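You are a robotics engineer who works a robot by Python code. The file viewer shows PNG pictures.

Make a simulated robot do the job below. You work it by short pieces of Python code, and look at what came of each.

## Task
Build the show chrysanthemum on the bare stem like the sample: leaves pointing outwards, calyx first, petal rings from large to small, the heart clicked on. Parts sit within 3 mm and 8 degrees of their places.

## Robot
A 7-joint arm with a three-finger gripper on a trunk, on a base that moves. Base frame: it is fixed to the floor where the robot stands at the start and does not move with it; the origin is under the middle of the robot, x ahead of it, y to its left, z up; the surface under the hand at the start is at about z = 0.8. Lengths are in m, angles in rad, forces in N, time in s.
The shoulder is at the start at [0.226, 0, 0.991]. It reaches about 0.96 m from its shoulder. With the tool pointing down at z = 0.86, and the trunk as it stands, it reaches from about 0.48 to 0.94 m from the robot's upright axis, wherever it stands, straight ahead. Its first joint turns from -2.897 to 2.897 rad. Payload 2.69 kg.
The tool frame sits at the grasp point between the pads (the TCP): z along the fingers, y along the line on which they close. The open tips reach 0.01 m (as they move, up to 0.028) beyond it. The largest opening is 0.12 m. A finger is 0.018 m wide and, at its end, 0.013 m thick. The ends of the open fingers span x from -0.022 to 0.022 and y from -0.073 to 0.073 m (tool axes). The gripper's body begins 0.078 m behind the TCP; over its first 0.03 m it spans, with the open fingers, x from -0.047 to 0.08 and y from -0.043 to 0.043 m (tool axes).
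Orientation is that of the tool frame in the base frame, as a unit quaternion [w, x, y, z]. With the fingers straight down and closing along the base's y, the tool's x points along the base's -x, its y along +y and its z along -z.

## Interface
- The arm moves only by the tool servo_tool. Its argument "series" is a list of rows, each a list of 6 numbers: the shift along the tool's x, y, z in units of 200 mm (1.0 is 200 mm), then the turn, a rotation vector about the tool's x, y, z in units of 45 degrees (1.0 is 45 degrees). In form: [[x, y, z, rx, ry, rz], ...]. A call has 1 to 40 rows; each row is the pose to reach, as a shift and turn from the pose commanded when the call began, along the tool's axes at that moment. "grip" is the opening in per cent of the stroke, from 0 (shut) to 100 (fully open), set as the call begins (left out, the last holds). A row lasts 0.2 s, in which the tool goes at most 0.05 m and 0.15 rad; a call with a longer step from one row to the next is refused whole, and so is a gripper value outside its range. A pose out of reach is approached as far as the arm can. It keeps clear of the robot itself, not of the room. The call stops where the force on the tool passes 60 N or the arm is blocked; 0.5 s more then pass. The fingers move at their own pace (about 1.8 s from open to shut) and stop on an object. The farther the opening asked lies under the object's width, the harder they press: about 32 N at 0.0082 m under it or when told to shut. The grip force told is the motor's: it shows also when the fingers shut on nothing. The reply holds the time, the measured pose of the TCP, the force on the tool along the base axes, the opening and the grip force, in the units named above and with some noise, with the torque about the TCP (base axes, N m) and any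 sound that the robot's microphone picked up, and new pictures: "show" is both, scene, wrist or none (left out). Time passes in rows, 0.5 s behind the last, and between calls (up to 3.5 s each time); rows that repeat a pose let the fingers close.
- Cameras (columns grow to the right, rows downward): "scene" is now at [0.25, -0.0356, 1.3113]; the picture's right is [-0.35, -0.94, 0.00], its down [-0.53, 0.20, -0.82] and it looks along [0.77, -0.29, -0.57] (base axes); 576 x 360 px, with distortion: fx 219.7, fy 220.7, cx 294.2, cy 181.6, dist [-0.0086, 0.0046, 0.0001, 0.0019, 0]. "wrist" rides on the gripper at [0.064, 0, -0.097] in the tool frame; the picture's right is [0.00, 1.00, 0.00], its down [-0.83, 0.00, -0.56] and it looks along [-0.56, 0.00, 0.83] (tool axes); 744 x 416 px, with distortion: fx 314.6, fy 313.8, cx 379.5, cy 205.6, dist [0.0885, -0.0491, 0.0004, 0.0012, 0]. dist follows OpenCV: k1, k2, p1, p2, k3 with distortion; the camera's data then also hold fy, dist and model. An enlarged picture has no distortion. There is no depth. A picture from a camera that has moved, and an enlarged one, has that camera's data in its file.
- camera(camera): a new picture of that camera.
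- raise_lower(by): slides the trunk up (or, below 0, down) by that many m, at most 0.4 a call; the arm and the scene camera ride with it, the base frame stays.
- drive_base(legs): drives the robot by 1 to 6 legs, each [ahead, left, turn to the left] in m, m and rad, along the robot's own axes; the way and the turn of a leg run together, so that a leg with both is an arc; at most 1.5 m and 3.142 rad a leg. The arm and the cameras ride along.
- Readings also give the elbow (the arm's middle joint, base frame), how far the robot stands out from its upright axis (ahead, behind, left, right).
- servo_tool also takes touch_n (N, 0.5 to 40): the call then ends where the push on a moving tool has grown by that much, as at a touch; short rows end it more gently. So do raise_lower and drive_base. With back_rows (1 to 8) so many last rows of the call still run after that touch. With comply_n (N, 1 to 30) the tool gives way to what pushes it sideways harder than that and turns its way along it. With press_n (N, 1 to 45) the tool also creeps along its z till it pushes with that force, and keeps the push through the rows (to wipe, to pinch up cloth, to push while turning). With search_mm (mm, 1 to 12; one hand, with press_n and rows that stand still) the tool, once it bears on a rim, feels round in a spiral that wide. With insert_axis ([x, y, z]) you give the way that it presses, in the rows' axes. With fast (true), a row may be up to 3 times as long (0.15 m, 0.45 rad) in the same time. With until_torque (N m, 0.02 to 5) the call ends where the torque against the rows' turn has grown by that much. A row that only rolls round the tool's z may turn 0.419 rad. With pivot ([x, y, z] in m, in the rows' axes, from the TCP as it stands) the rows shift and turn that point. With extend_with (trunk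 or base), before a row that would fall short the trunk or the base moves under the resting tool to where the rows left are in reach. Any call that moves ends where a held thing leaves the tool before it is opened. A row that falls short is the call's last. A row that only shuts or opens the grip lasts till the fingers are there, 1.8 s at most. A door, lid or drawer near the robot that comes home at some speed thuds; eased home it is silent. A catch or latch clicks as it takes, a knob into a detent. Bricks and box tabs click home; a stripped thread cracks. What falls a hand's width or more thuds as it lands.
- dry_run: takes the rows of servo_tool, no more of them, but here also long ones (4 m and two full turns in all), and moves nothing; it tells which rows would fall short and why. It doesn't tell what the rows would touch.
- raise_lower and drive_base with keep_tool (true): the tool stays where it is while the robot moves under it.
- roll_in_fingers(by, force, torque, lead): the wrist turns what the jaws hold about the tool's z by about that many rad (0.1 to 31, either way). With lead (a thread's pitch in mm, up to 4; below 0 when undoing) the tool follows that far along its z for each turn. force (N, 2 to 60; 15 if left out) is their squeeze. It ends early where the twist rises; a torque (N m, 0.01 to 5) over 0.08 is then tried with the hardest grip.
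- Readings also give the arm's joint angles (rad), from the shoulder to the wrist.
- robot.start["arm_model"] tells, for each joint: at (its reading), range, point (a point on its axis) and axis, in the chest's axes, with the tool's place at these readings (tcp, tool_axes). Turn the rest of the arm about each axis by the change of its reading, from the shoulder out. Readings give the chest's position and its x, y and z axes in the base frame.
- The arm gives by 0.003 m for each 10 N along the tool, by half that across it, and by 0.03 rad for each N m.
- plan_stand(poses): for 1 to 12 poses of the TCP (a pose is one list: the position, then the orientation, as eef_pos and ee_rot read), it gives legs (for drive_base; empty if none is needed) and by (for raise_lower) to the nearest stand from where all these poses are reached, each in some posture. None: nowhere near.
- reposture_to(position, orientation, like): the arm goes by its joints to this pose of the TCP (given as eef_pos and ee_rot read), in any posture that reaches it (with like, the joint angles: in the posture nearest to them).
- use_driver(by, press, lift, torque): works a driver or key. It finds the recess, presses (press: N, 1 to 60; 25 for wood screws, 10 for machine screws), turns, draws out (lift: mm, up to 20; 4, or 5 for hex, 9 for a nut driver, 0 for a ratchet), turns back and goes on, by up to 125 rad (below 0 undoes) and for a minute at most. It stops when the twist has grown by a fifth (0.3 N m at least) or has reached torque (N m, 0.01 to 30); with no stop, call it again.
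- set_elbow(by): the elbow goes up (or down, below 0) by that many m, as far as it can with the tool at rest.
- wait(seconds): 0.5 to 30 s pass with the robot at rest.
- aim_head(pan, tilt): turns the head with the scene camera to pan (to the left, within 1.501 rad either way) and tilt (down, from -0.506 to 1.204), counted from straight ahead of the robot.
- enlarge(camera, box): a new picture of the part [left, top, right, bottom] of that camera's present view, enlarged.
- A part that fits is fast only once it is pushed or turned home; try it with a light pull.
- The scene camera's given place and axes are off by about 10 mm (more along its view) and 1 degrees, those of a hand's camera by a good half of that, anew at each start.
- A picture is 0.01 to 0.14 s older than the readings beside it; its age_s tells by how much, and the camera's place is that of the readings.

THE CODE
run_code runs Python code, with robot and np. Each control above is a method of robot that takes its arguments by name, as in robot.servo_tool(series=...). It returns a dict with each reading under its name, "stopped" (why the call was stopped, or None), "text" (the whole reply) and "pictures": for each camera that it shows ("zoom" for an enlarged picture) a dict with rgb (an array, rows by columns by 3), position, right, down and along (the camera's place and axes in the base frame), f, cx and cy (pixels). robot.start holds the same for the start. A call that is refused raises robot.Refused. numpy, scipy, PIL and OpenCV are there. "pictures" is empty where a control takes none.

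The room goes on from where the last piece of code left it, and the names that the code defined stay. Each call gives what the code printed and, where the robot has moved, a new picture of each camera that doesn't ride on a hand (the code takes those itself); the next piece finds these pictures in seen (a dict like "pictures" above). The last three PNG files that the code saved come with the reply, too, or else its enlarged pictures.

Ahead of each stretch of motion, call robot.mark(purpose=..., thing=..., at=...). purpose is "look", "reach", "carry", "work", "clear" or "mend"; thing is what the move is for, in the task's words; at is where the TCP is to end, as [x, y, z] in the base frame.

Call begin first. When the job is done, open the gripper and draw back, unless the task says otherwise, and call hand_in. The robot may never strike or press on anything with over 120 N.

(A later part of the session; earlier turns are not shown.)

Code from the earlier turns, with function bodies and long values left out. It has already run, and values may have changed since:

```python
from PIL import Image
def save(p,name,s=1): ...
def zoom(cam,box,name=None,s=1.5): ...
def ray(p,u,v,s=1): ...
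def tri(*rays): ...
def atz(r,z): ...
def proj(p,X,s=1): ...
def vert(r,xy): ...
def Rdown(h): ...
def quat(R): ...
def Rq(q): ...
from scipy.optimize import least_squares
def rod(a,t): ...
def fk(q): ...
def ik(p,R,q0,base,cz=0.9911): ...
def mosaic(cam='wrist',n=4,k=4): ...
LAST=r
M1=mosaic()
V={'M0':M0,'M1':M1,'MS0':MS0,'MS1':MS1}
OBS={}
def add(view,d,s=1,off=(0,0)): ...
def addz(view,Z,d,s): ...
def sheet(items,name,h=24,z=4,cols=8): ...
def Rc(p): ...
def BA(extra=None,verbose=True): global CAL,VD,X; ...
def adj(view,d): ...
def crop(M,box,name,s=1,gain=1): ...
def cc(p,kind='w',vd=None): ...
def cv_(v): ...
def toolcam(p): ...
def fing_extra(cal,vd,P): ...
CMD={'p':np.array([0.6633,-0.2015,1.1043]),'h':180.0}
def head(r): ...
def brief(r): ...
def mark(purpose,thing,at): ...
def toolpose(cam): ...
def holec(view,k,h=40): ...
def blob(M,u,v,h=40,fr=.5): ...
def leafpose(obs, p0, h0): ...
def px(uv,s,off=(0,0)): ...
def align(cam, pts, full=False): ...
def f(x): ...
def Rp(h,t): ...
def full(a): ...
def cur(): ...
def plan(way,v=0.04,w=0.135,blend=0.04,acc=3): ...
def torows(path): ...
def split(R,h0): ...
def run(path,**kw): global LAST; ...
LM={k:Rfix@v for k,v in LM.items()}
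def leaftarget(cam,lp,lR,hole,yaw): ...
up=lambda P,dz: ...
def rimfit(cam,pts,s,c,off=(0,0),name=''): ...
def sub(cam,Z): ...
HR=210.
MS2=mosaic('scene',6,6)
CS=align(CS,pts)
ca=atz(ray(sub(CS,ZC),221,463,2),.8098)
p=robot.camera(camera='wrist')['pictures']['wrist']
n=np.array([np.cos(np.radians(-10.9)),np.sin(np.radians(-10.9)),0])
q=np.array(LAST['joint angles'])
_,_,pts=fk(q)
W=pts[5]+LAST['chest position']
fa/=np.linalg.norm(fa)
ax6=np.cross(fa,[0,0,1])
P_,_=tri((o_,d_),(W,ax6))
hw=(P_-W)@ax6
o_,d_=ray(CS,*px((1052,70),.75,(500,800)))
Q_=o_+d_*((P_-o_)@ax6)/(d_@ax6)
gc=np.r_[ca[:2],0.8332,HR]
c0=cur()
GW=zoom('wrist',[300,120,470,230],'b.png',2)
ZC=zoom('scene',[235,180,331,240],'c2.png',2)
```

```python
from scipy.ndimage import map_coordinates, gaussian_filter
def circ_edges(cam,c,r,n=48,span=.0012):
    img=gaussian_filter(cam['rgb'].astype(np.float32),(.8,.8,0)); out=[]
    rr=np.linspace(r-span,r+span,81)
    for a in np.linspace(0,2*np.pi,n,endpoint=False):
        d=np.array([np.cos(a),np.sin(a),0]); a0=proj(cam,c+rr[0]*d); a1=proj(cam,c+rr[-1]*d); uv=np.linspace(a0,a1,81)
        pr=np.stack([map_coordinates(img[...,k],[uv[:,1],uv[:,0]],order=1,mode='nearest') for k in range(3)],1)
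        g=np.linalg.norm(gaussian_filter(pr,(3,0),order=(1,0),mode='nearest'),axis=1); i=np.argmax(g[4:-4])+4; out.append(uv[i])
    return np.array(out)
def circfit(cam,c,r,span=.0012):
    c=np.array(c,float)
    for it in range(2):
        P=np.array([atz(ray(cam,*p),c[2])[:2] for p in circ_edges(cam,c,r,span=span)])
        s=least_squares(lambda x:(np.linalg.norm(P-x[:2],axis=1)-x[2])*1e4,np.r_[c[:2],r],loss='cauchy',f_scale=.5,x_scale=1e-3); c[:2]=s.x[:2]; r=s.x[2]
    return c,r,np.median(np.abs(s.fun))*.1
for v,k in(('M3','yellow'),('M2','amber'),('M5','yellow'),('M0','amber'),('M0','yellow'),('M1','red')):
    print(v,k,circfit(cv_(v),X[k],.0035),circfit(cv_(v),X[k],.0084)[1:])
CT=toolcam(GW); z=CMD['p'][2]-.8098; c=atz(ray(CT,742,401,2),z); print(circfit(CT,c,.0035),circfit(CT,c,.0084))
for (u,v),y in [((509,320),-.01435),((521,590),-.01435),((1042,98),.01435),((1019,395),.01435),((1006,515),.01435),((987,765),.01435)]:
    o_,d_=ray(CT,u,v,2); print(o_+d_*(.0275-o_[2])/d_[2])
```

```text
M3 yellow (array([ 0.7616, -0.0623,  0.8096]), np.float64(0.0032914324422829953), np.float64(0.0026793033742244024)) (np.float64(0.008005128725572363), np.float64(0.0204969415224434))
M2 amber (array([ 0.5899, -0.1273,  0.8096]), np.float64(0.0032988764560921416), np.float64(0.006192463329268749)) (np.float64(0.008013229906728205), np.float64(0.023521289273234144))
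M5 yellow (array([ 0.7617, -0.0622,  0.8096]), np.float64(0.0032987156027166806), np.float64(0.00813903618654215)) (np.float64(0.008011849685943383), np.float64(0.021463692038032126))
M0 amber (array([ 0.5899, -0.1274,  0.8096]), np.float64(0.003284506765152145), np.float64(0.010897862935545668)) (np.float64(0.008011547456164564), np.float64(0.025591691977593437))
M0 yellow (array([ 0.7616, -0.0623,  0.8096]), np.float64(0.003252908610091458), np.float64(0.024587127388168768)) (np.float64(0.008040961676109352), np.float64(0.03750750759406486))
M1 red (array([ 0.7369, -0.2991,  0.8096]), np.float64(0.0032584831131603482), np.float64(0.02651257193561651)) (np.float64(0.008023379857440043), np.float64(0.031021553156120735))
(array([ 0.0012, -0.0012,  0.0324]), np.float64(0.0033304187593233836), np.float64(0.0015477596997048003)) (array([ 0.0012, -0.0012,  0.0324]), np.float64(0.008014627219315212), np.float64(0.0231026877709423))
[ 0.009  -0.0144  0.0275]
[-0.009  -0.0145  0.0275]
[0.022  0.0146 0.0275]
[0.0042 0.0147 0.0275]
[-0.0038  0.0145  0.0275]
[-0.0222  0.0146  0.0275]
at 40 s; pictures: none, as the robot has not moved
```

```python
R=Rdown(HR); g=cur(); g[:3]+=R@[.0012,-.0016,.0094]
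r=run(plan([g],v=.005,acc=2),touch_n=3)
r=run([cur()],grip=8)
def hubtool(box=(330,140,454,210),z=.023,uv=None,name='b.png'):
    G=zoom('wrist',list(box),name,1.5); CT=toolcam(G); c=np.array([0,0.0005,z]) if uv is None else atz(ray(CT,*uv),z)
    c,r1,e1=circfit(CT,c,.0033,.0025); c,r1,e1=circfit(CT,c,.0033); c2,r2,e2=circfit(CT,c,.008,.0008)
    o_=CT['position']; print('hub in tool',c,'r %.3f %.3f e %.3f %.3f'%(r1*1e3,r2*1e3,e1,e2),'by size',o_+(c-o_)*.0033/r1,o_+(c-o_)*.00801/r2); return c
hb=hubtool()
```

```text
t 41.0 pos [0.9098, -0.3269, 0.8336] h -149.7 z [-0.003  0.003] F [-0.1, -0.4, 3.5] M [-0.02, -0.04, 0.01] gap 0.0287 gf 0.1 stop None
    joint angles: [-0.375, 1.62, 1.534, 1.297, 1.534, 1.621, 1.689] | elbow: [0.6624, -0.0623, 1.0501] | joints allow a turn about the tool's z of: [1.222, -4.712]  cmd [ 0.9087 -0.3266  0.8328] 209.99999999999798
t 42.0 pos [0.9092, -0.3269, 0.8325] h -150.1 z [-0.001  0.004] F [-0.1, -0.1, 0.9] M [0.02, -0.01, -0.03] gap 0.0148 gf 15.2 stop None
    mean force: [-0.06, 0.11, 1.27] | joint angles: [-0.374, 1.62, 1.536, 1.293, 1.534, 1.621, 1.698] | elbow: [0.6646, -0.061, 1.0516] | joints allow a turn about the tool's z of: [1.222, -4.712]  cmd [ 0.9087 -0.3266  0.8328] 209.99999999999798
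hub in tool [0.0006 0.0008 0.023 ] r 3.335 7.944 e 0.023 0.038 by size [0.0013 0.0007 0.0218] [0.     0.0008 0.024 ]
at 42 s; pictures: scene, b.png
```

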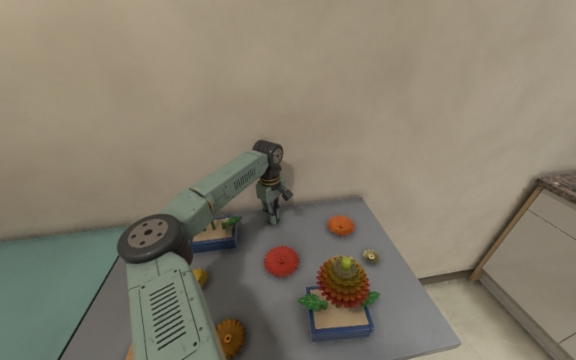

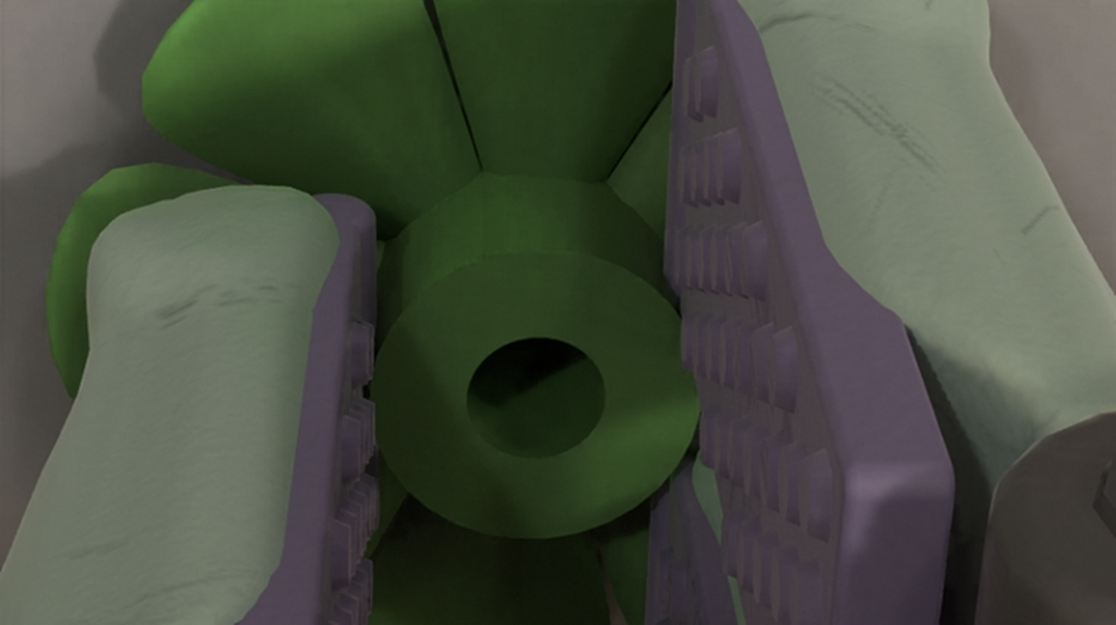

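```python
PIN=np.r_[X['collar'][:2],0.9987]
def over(hb,h=None):  # commanded pose with the hub's underside at the pin's tip
    h=HR if h is None else h
    return np.r_[PIN-Rdown(h)@(hb+[0,0,.01]),h,0,0]
hb=np.array([.0003,.0008,.0235]); T=over(hb); c0=cur()
mark('carry','calyx',up(T,-.075))
way=[up(c0,.04),(0.905,-0.27,0.99,HR),(0.90,-0.18,1.052,HR),up(T,.02),up(T,.005)]
path=plan(way,v=[.012,.03,.04,.035,.015,.006],blend=.03); d=robot.dry_run(series=torows(path))['text']; print(len(path),d)
if d.startswith('every'):
    r=run(path)
    hb=hubtool(z=.0235,name=None)
    M6=mosaic(); save(M6,'m.png',.5)
    ZA=zoom('scene',[150,150,266,255],'c1.png',2.5)
```

```text
14 every row is in reach
t 45.2 pos [0.9003, -0.1287, 1.0381] h -150.1 z [0.001 0.002] F [0.6, 0.2, -0.3] M [-0.02, 0.0, 0.01] gap 0.0148 gf 14.7 stop None
    joint angles: [-0.703, 1.908, 1.363, 1.218, 1.316, 1.874, 2.032] | elbow: [0.5945, 0.0305, 1.1563] | joints allow a turn about the tool's z of: [0.873, -5.061]  cmd [ 0.8993 -0.1278  1.0372] 209.99999999999815
hub in tool [0.0003 0.0008 0.0235] r 3.338 8.000 e 0.029 0.049 by size [0.0011 0.0007 0.0221] [0.0002 0.0008 0.0237]
at 45 s; pictures: scene, m.png, c1.png
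```

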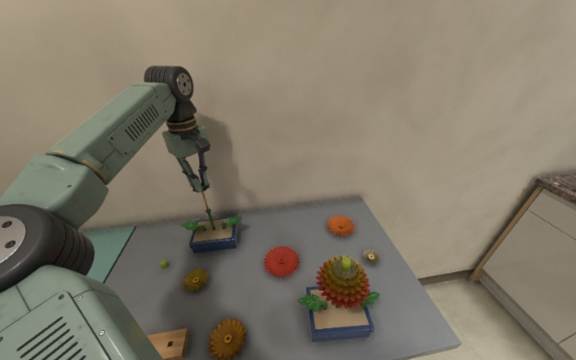

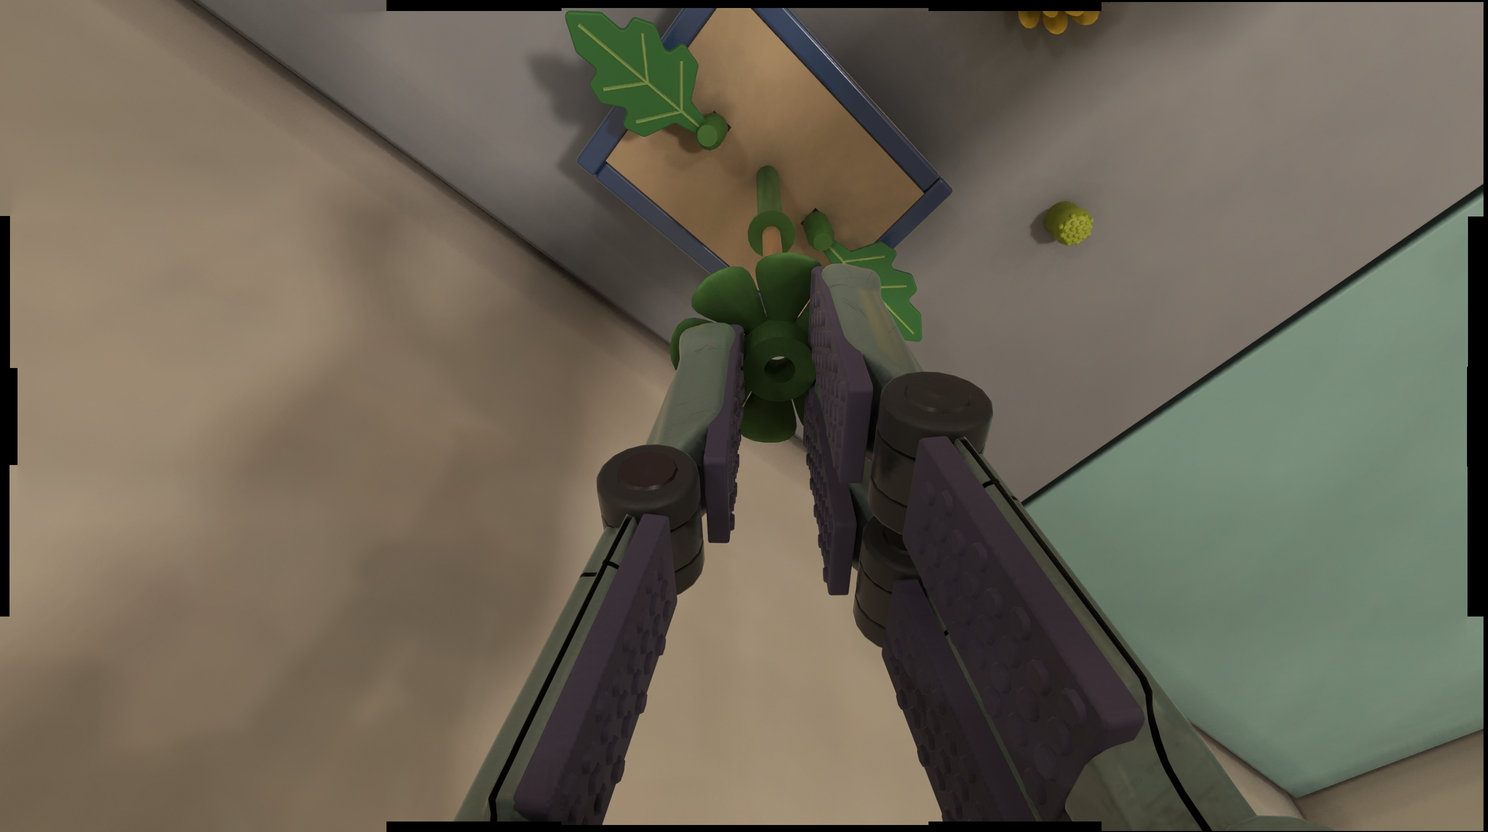

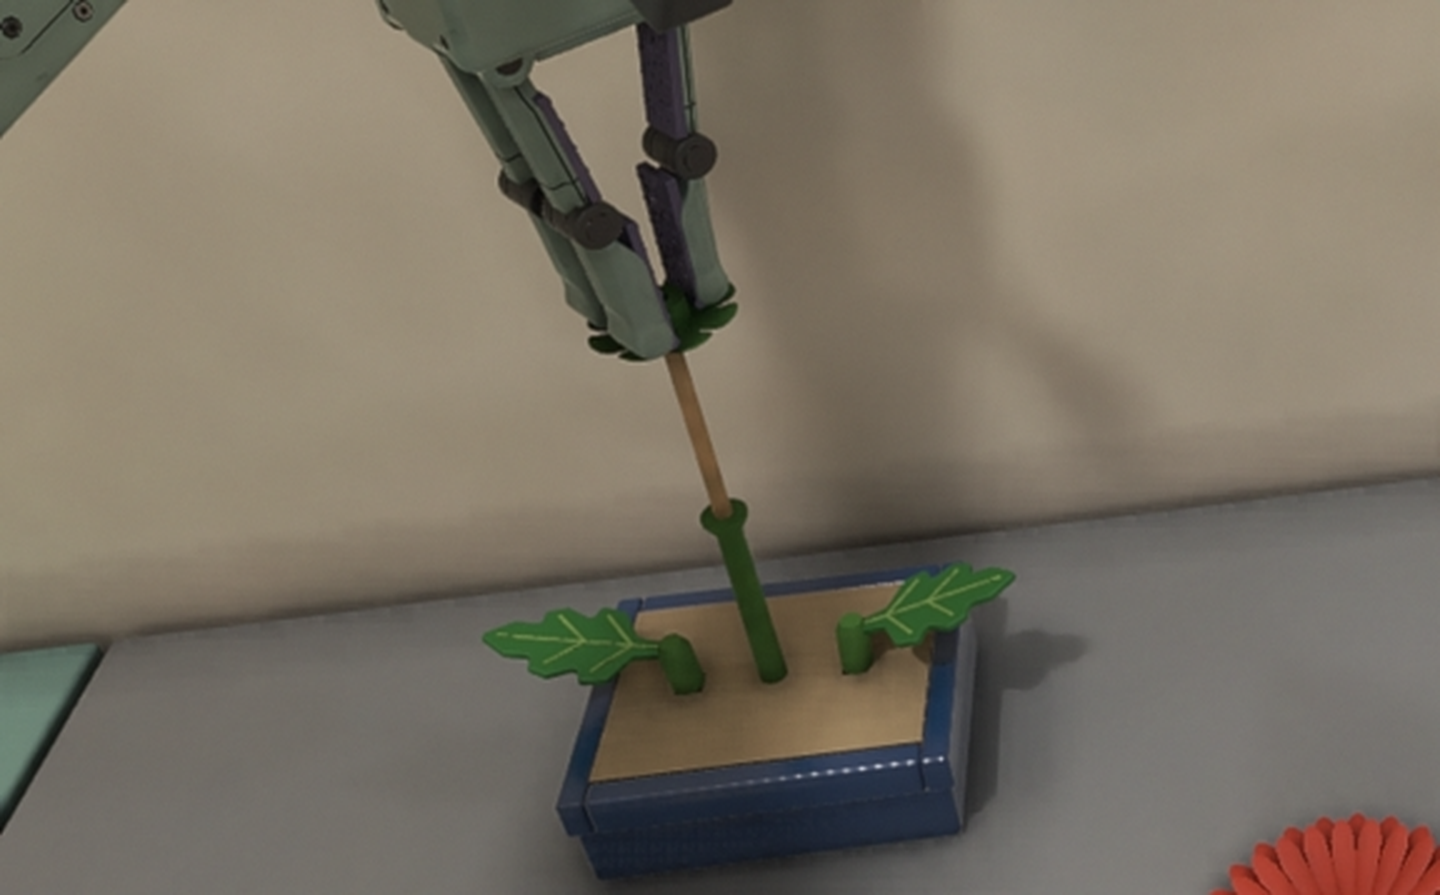

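```python
crop(M6,(1100,0,1950,700),'c1.png',2,1.4); crop(M6,(1980,380,2220,1060),'c2.png',2,1.4)
ZA=zoom('scene',[164,195,260,255],'c3.png',3)
```

```text
at 45 s; pictures: c1.png, c2.png, c3.png
```

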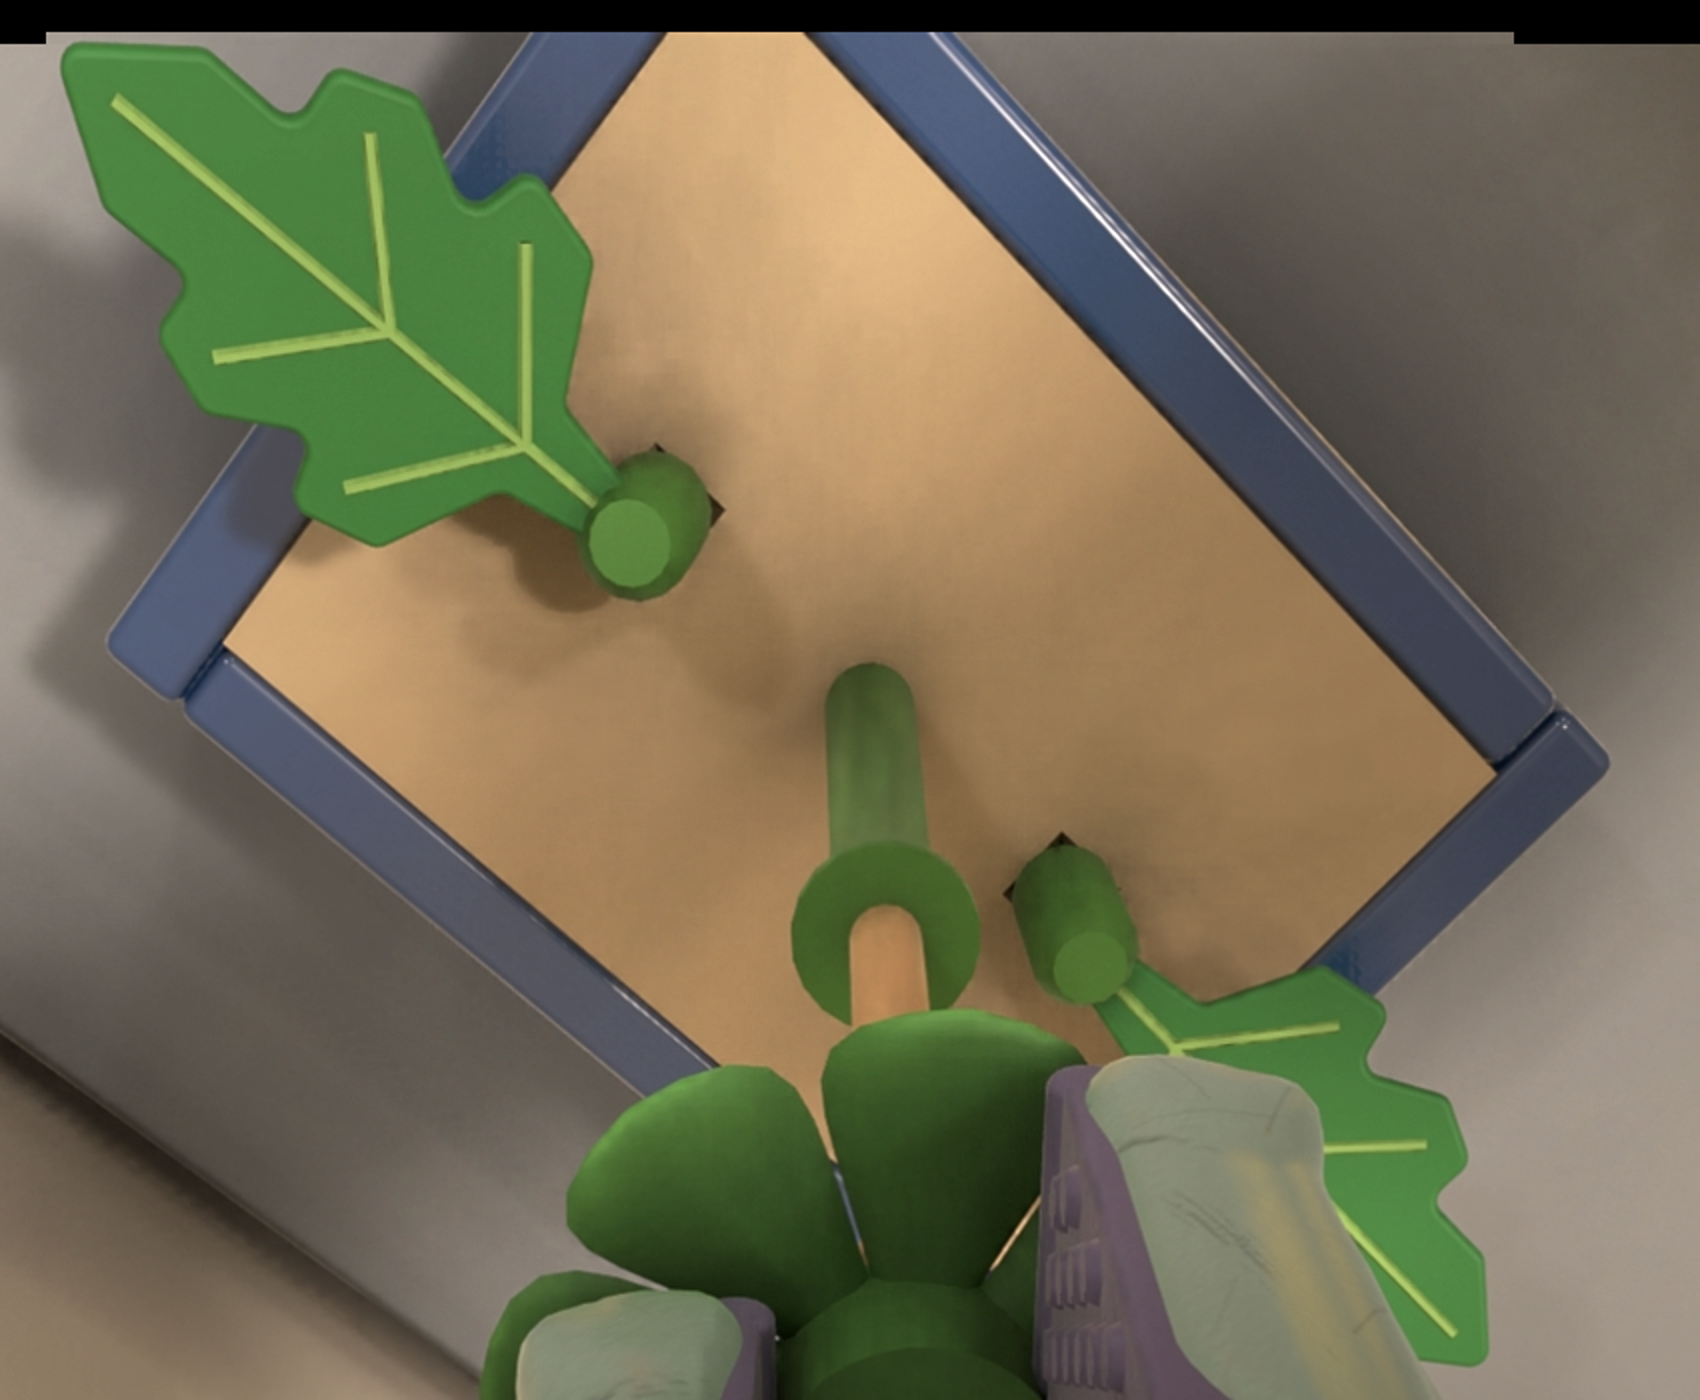

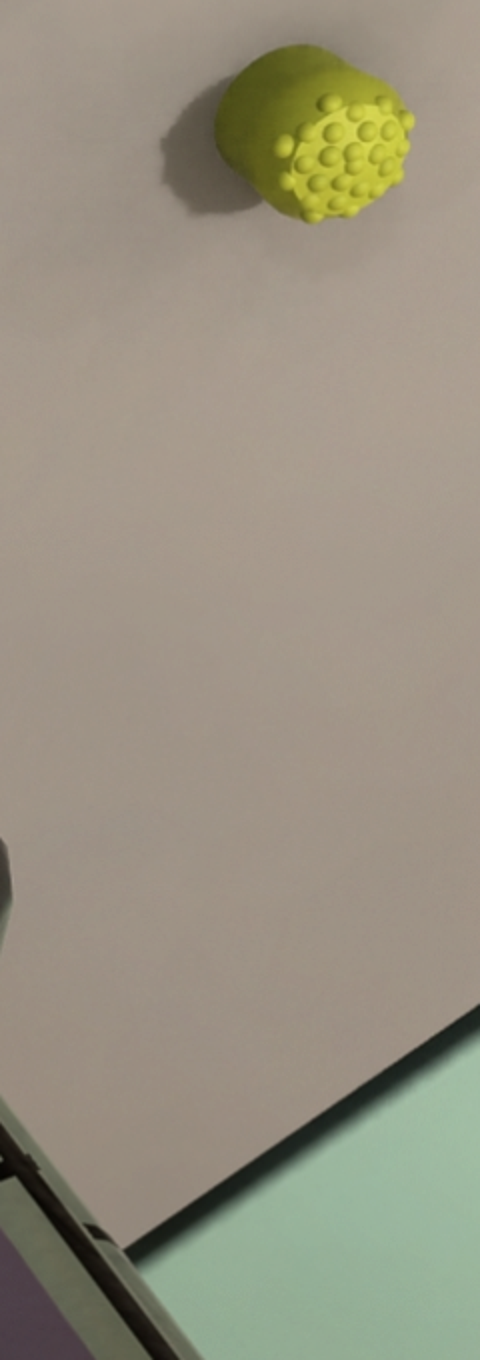

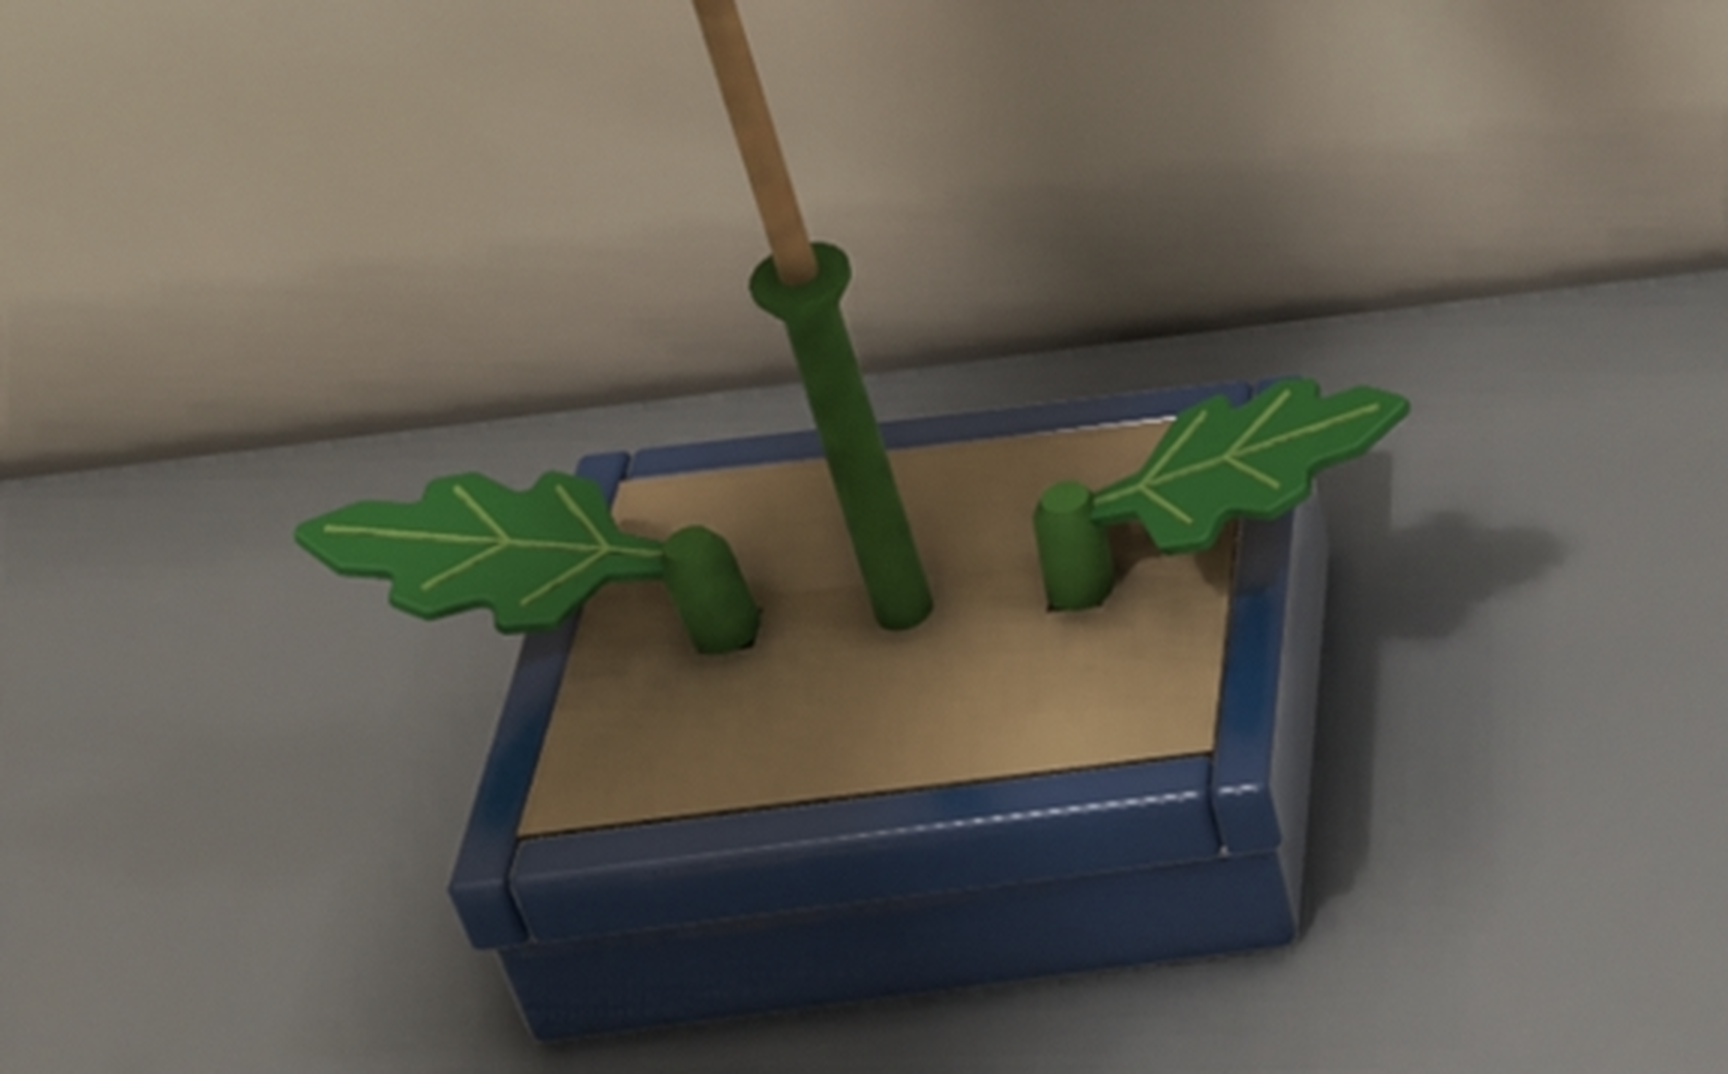

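```python
V['M6']=M6; o=(1100,0)
add('M6',{'sandFR':(223,643),'sandNL':(1497,774),'collar':(886,937)},2,o); add('M6',{'heart':(350,158)},2,(1980,380))
BA(fing_extra,False); print(CAL['w'],VD['M6'],X['collar'],X['heart'],(X['holeL']+X['holeR'])/2)
C6=cv_('M6'); PIN=np.r_[X['collar'][:2],X['collar'][2]+.0752]
tp,tR=toolpose(C6); hw=tp+tR@(hb+[0,0,.01]); print('hub underside - pin tip',hw-PIN,tR[:,2],tp-CMD['p'])
CA=align(cc(ZA,'s'),[(X['sandNL'],px((518,836),3)),(X['sandNR'],px((1212,750),3)),(X['collar'],px((800,277),3))])
RW={'j1':(526,447),'j2':(390,333),'e':(115,100),'1l':(527,244),'1r':(345,488),'2l':(370,134),'2r':(214,358),'top':(629,543)}
LW={'j1':(1176,1048),'e':(1454,1333),'1r':(1339,1027),'2r':(1426,1144),'top':(1090,967)}
RS={'j1':(1143,485),'j2':(1226,457),'e':(1377,406),'1l':(1192,522),'1r':(1204,412),'2l':(1278,485),'2r':(1286,392),'top':(1066,497)}
LS={'j1':(605,549),'j2':(505,541),'e':(325,528),'1l':(558,487),'1r':(522,603),'2l':(456,488),'2r':(423,588),'top':(689,542)}
LF={}
for nm,w_,s_,hk,h in(('R',RW,RS,'holeR',258),('L',LW,LS,'holeL',78)):
    a,b=leafpose([(C6,LM[k],px(uv,2,o),1) for k,uv in w_.items()]+[(CA,LM[k],px(uv,3),.7) for k,uv in s_.items()],X[hk]+[0,0,.022],h)
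    print(nm,'shoulder-hole',(a+b@[0,0,-.022]-X[hk])*1e3,'top',(a-X[hk])*1e3); LF[nm]=(a,b)
```

```text
[-0.0039 -0.0045 -0.0003  0.0033  0.0036  0.0024] [ 0.0005  0.0009 -0.0001  0.0002 -0.      0.0005] [ 0.8985 -0.1275  0.9234] [0.847  0.0236 0.8183] [ 0.8987 -0.1276  0.8438]
hub underside - pin tip [ 0.0004 -0.0001  0.0058] [-0.0009  0.0019 -1.    ] [ 0.0003 -0.0005  0.0007]
align [-0.0004  0.      0.0007  0.0007 -0.     -0.0004] [ 0.   0.1 -0.   0.3 -0.  -0.4]
top [ 0.8924 -0.159   0.8662] yaw,pitch,roll [257.7628   3.6991  -0.1511] peg tip [ 0.8928 -0.1567  0.8303] rms 0.4847617720661411
R shoulder-hole [ 0.207  -0.5754  0.5352] top [-0.0371 -1.9748 22.4893]
top [ 0.9055 -0.0963  0.8661] yaw,pitch,roll [78.0702  3.6779 -0.1929] peg tip [ 0.9052 -0.0986  0.8302] rms 0.5586161281449872
L shoulder-hole [0.4248 0.5719 0.426 ] top [ 0.644   1.968  22.3806]
at 45 s; pictures: none, as the robot has not moved
```

```python
T=cur(); T[:3]-=hw-PIN
def thread(T,depth,tn=4):
    zs=[.002,-.001,-.004,-.008]; z=-.008
    while z-.005>-depth+.004: z-=.005; zs.append(z)
    zs+=[-depth+.003,-depth+.001,-depth]
    return run([up(T,z) for z in zs],touch_n=tn)
r=thread(T,.0752)
GW=zoom('wrist',[270,100,510,370],'b.png',2)
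ZA=zoom('scene',[164,180,260,240],'c1.png',2)
```

```text
t 49.2 pos [0.8982, -0.1284, 0.9578] h -150.1 z [0.001 0.002] F [0.4, -0.3, 3.3] M [0.03, -0.02, 0.01] gap 0.0148 gf 14.9 stop None
    joint angles: [-0.754, 1.798, 1.422, 1.358, 1.379, 1.761, 1.981] | elbow: [0.5969, 0.0519, 1.1172] | joints allow a turn about the tool's z of: [1.047, -5.061]  cmd [ 0.8989 -0.1277  0.9562] 209.99999999999815
at 49 s; pictures: scene, b.png, c1.png
```

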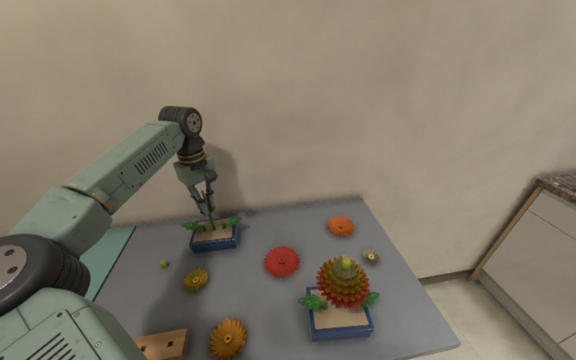

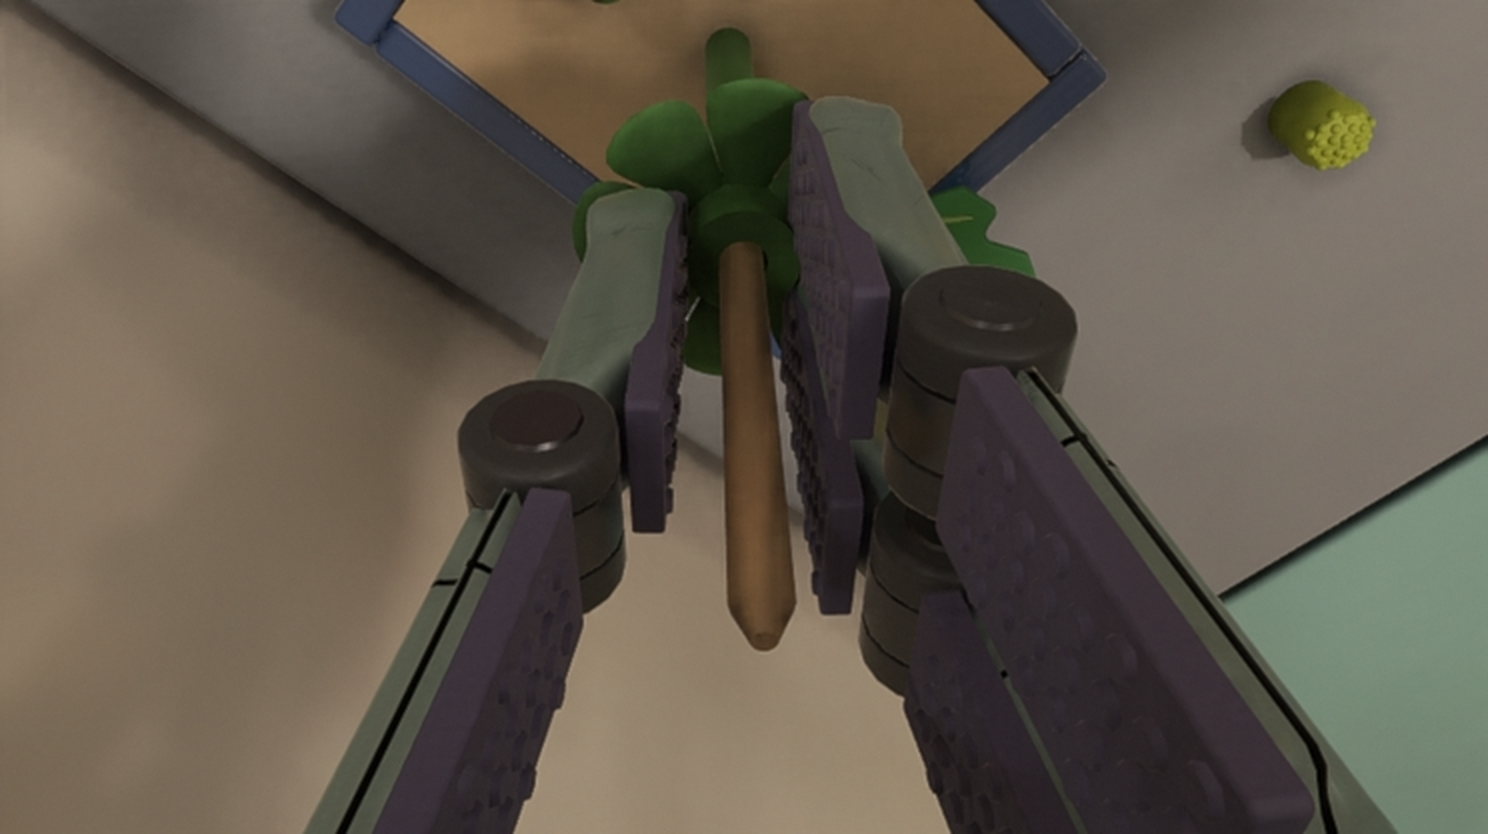

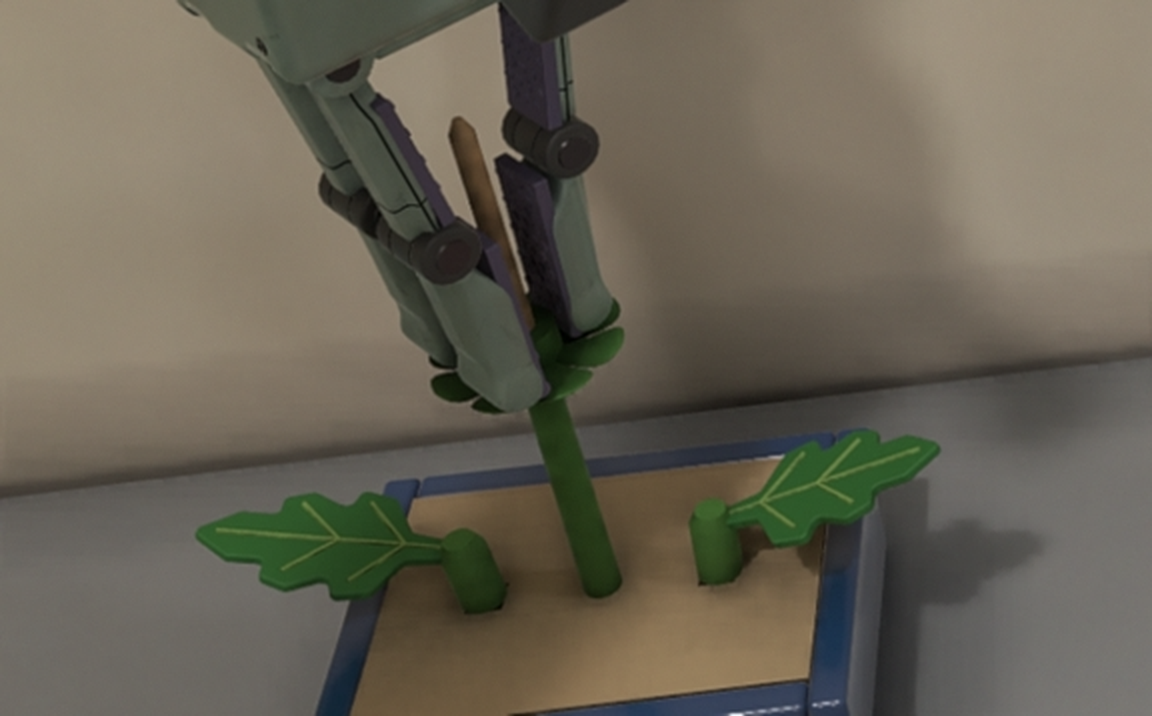

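```python
T1=toolcam(M1); dat=[]
for g_,uv in((120.2,(343,631)),(41.5,(636,539.3)),(36.8,(654,538.3)),(14.8,(719,542.5))):
    o_,d_=ray(T1,*uv,.5); dat.append((g_/2e3,(o_+d_*(-.009-o_[0])/d_[0])[2]))
dat=np.array(dat); s=least_squares(lambda x:x[0]+np.sqrt(x[1]**2-(dat[:,0]-x[2])**2)-dat[:,1],[-.08,.06,.017]); print(dat,s.x,s.fun)
FL=s.x; reach=lambda g:.0278-FL[1]+np.sqrt(FL[1]**2-(g/2-FL[2])**2); print([(g,round(reach(g/1e3)*1e3,1)) for g in(120,108,106,97,82,66,48,20)])
def leave(grip0):
    c0=cur(); run([up(c0,.001)],grip=grip0); return c0
ex=np.r_[Rdown(HR)[:,0],0,0,0]
mark('clear','calyx',up(cur(),.025)); c0=leave(20)
gr=np.r_[X['red'][:2],.8175,HR,0,0]; mark('reach','red petal ring',gr)
r=run(plan([up(c0,.025),up(c0,.03)+.06*ex,up(gr,.07),up(gr,.02)],v=[.012,.02,.04,.03,.012],blend=.04),grip=100)
hb=hubtool(z=CMD['p'][2]-.8096,name=None)
p=zoom('wrist',[170,40,600,300],'a.png',2)
ZA=zoom('scene',[164,180,260,240],'c1.png',2)
```

```text
[[ 0.0601 -0.0361]
 [ 0.0208 -0.0179]
 [ 0.0184 -0.0176]
 [ 0.0074 -0.0187]] [-0.0756  0.0579  0.0178] [-0.      0.0001 -0.0001  0.    ]
[(120, np.float64(9.5)), (108, np.float64(15.1)), (106, np.float64(15.9)), (97, np.float64(19.0)), (82, np.float64(22.9)), (66, np.float64(25.8)), (48, np.float64(27.5)), (20, np.float64(27.3))]
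t 50.0 pos [0.8981, -0.1286, 0.9583] h -150.1 z [0.001 0.002] F [0.6, -0.5, 3.3] M [0.01, -0.01, -0.01] gap 0.0236 gf 0.0 stop None
    joint angles: [-0.754, 1.799, 1.422, 1.358, 1.377, 1.761, 1.981] | elbow: [0.5969, 0.0519, 1.1172] | joints allow a turn about the tool's z of: [1.047, -5.061]  cmd [ 0.8989 -0.1277  0.9572] 209.99999999999815
t 53.2 pos [0.7375, -0.3005, 0.838] h -150.0 z [0.001 0.002] F [0.3, 0.3, -1.0] M [-0.01, -0.01, 0.02] gap 0.1199 gf 0.1 stop None
    joint angles: [-0.691, 1.709, 1.548, 2.016, 1.436, 1.534, 1.295] | elbow: [0.6167, 0.0418, 1.0817] | joints allow a turn about the tool's z of: [1.571, -4.363]  cmd [ 0.7367 -0.2991  0.8375] 209.99999999999815
hub in tool [-0.0001  0.0008  0.0279] r 3.325 7.986 e 0.003 0.018 by size [0.0004 0.0007 0.027 ] [-0.0003  0.0008  0.0283]
at 53 s; pictures: scene, a.png, c1.png
```

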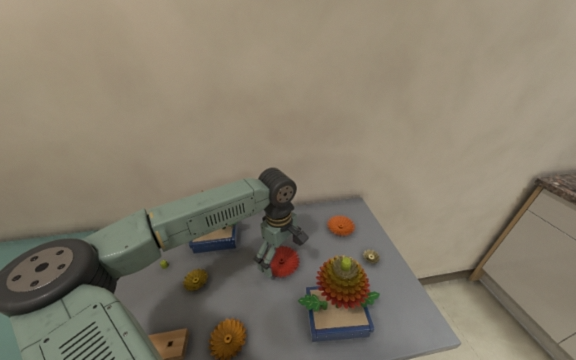

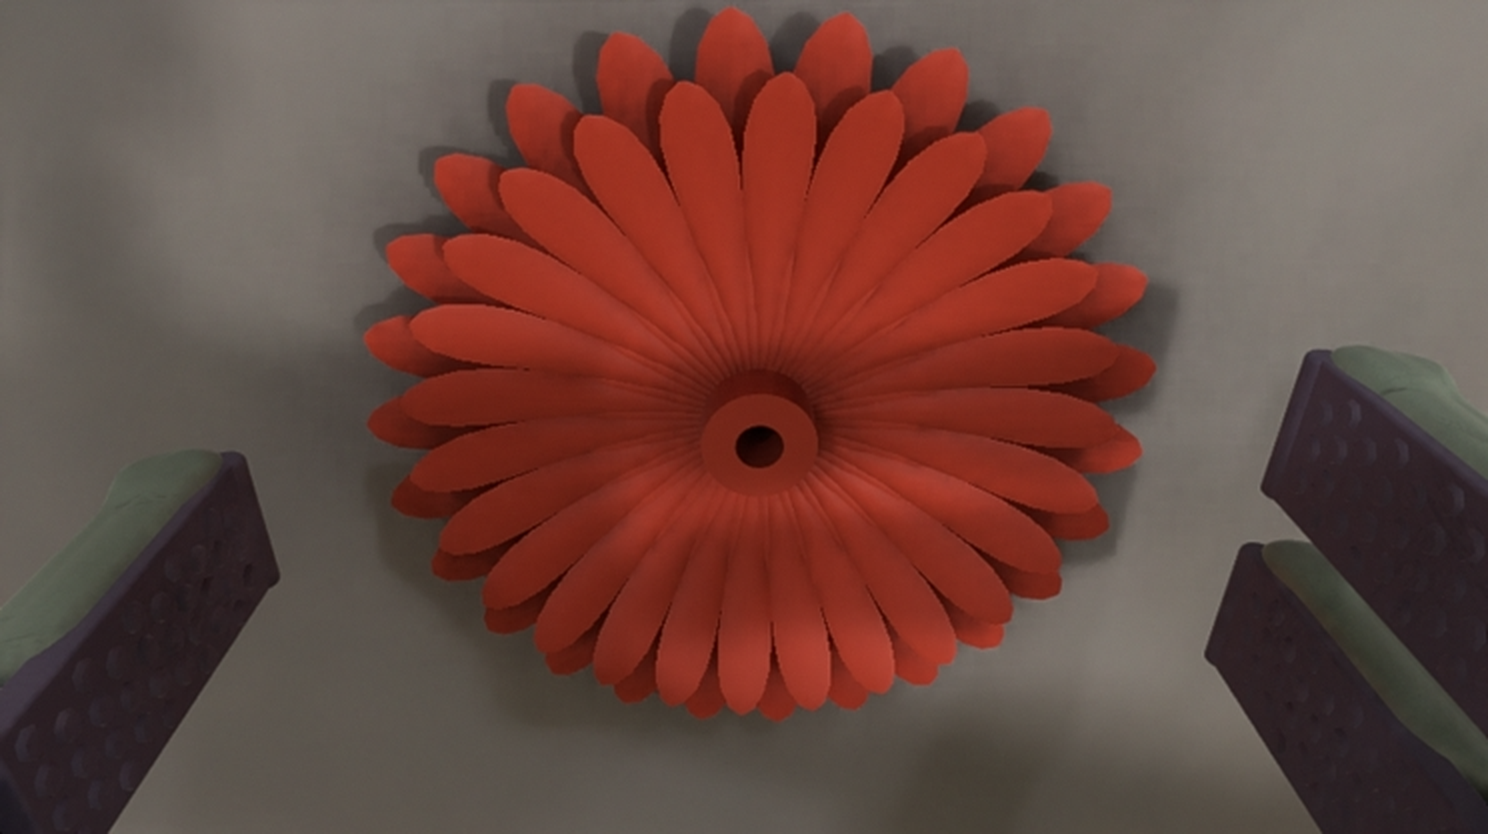

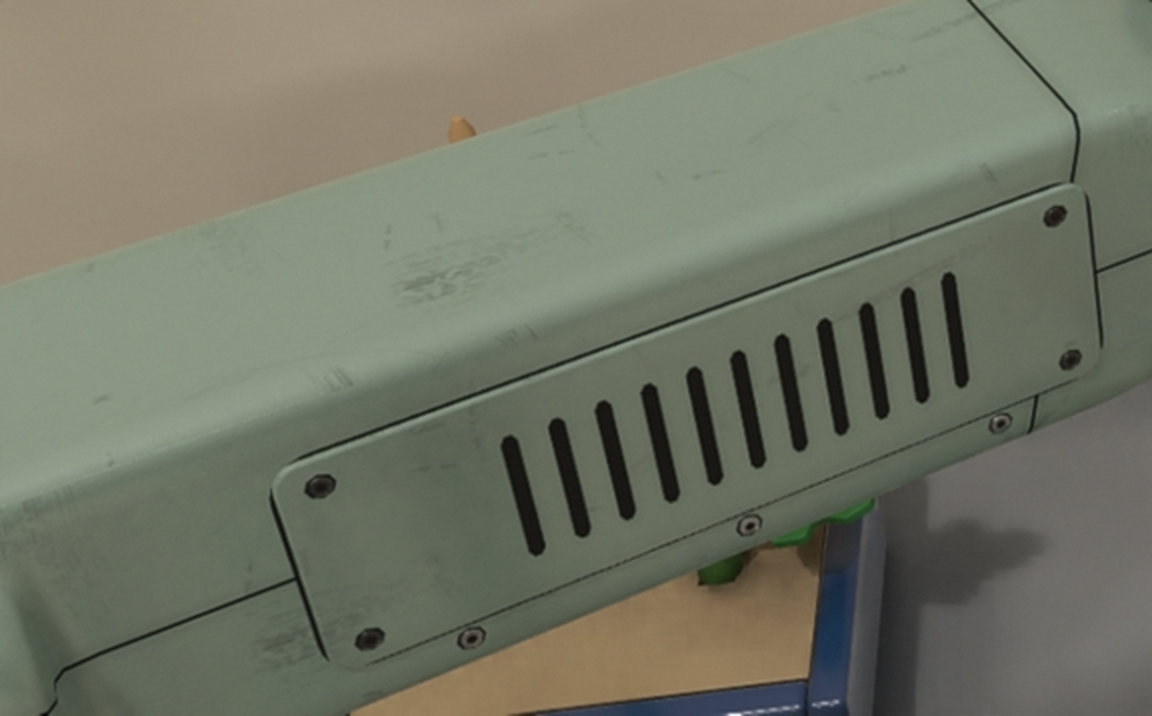

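```python
def petals(p,pts,s,hb,n=None):
    CT=toolcam(p); rs=[ray(CT,*px(q,s)) for q in pts]
    q=least_squares(lambda x:[np.linalg.norm(atz(r_,x[0])[:2]-hb[:2])-x[1] for r_ in rs],[hb[2],.04],x_scale=.001).x
    a=np.degrees([np.arctan2(*(atz(r_,q[0])-hb)[[1,0]]) for r_ in rs]); print('rim above hub top %.1f dia %.1f'%((hb[2]-q[0])*1e3,q[1]*2e3),a.round(1))
    n=n or int(round(360/np.median(np.abs(np.diff(a))))); ph=np.degrees(np.angle(np.exp(1j*np.radians(a-90)*n).mean()))/n; print('n',n,'tip nearest +y is off by',ph); return n,ph
n,ph=petals(p,[(367,425),(364,339),(387,246),(436,161),(513,86),(615,32),(732,7),(849,13),(960,48),(1048,112),(1110,191),(1148,281),(1156,369),(1142,452)],2,hb)
dz=(ph)%(360/n)-180/n; print('turn about tool z',dz)
g=cur(); g[:3]+=Rdown(HR)@[hb[0],hb[1],0]; g[2]=.8175; g[3]-=dz
r=run(plan([g],v=.008,acc=2))
r=run([cur()],grip=86)
hb=hubtool(z=CMD['p'][2]-.8096,box=(330,160,454,230),name=None)
p=zoom('wrist',[170,40,600,300],'a.png',2)
```

```text
rim above hub top -2.6 dia 107.8 [-87.7 -74.1 -59.8 -46.2 -32.3 -18.2  -4.1   9.7  23.7  37.5  51.1  65.4
  78.9  92.5]
n 26 tip nearest +y is off by 2.603275720999126
turn about tool z -4.319801202077797
t 54.3 pos [0.7352, -0.2981, 0.8183] h -145.6 z [0.001 0.004] F [0.0, 0.2, -0.1] M [0.04, -0.02, 0.0] gap 0.1199 gf 0.0 stop None
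    joint angles: [-0.693, 1.689, 1.59, 2.023, 1.471, 1.506, 1.215] | elbow: [0.615, 0.039, 1.0759] | joints allow a turn about the tool's z of: [1.745, -4.363]  cmd [ 0.7364 -0.2984  0.8175] 214.31980120207595
t 55.1 pos [0.7357, -0.2981, 0.8185] h -145.6 z [0.001 0.004] F [0.0, -0.5, -0.1] M [-0.02, 0.0, -0.04] gap 0.1044 gf 3.7 stop None
    mean force: [0.44, 0.05, -0.1] | joint angles: [-0.691, 1.689, 1.588, 2.021, 1.471, 1.506, 1.215] | elbow: [0.615, 0.039, 1.0759] | joints allow a turn about the tool's z of: [1.745, -4.363]  cmd [ 0.7364 -0.2984  0.8175] 214.31980120207595
hub in tool [ 0.001  -0.0001  0.0079] r 3.321 7.971 e 0.002 0.017 by size [ 0.0014 -0.0001  0.0073] [ 0.0006 -0.0001  0.0084]
at 55 s; pictures: scene, a.png
```

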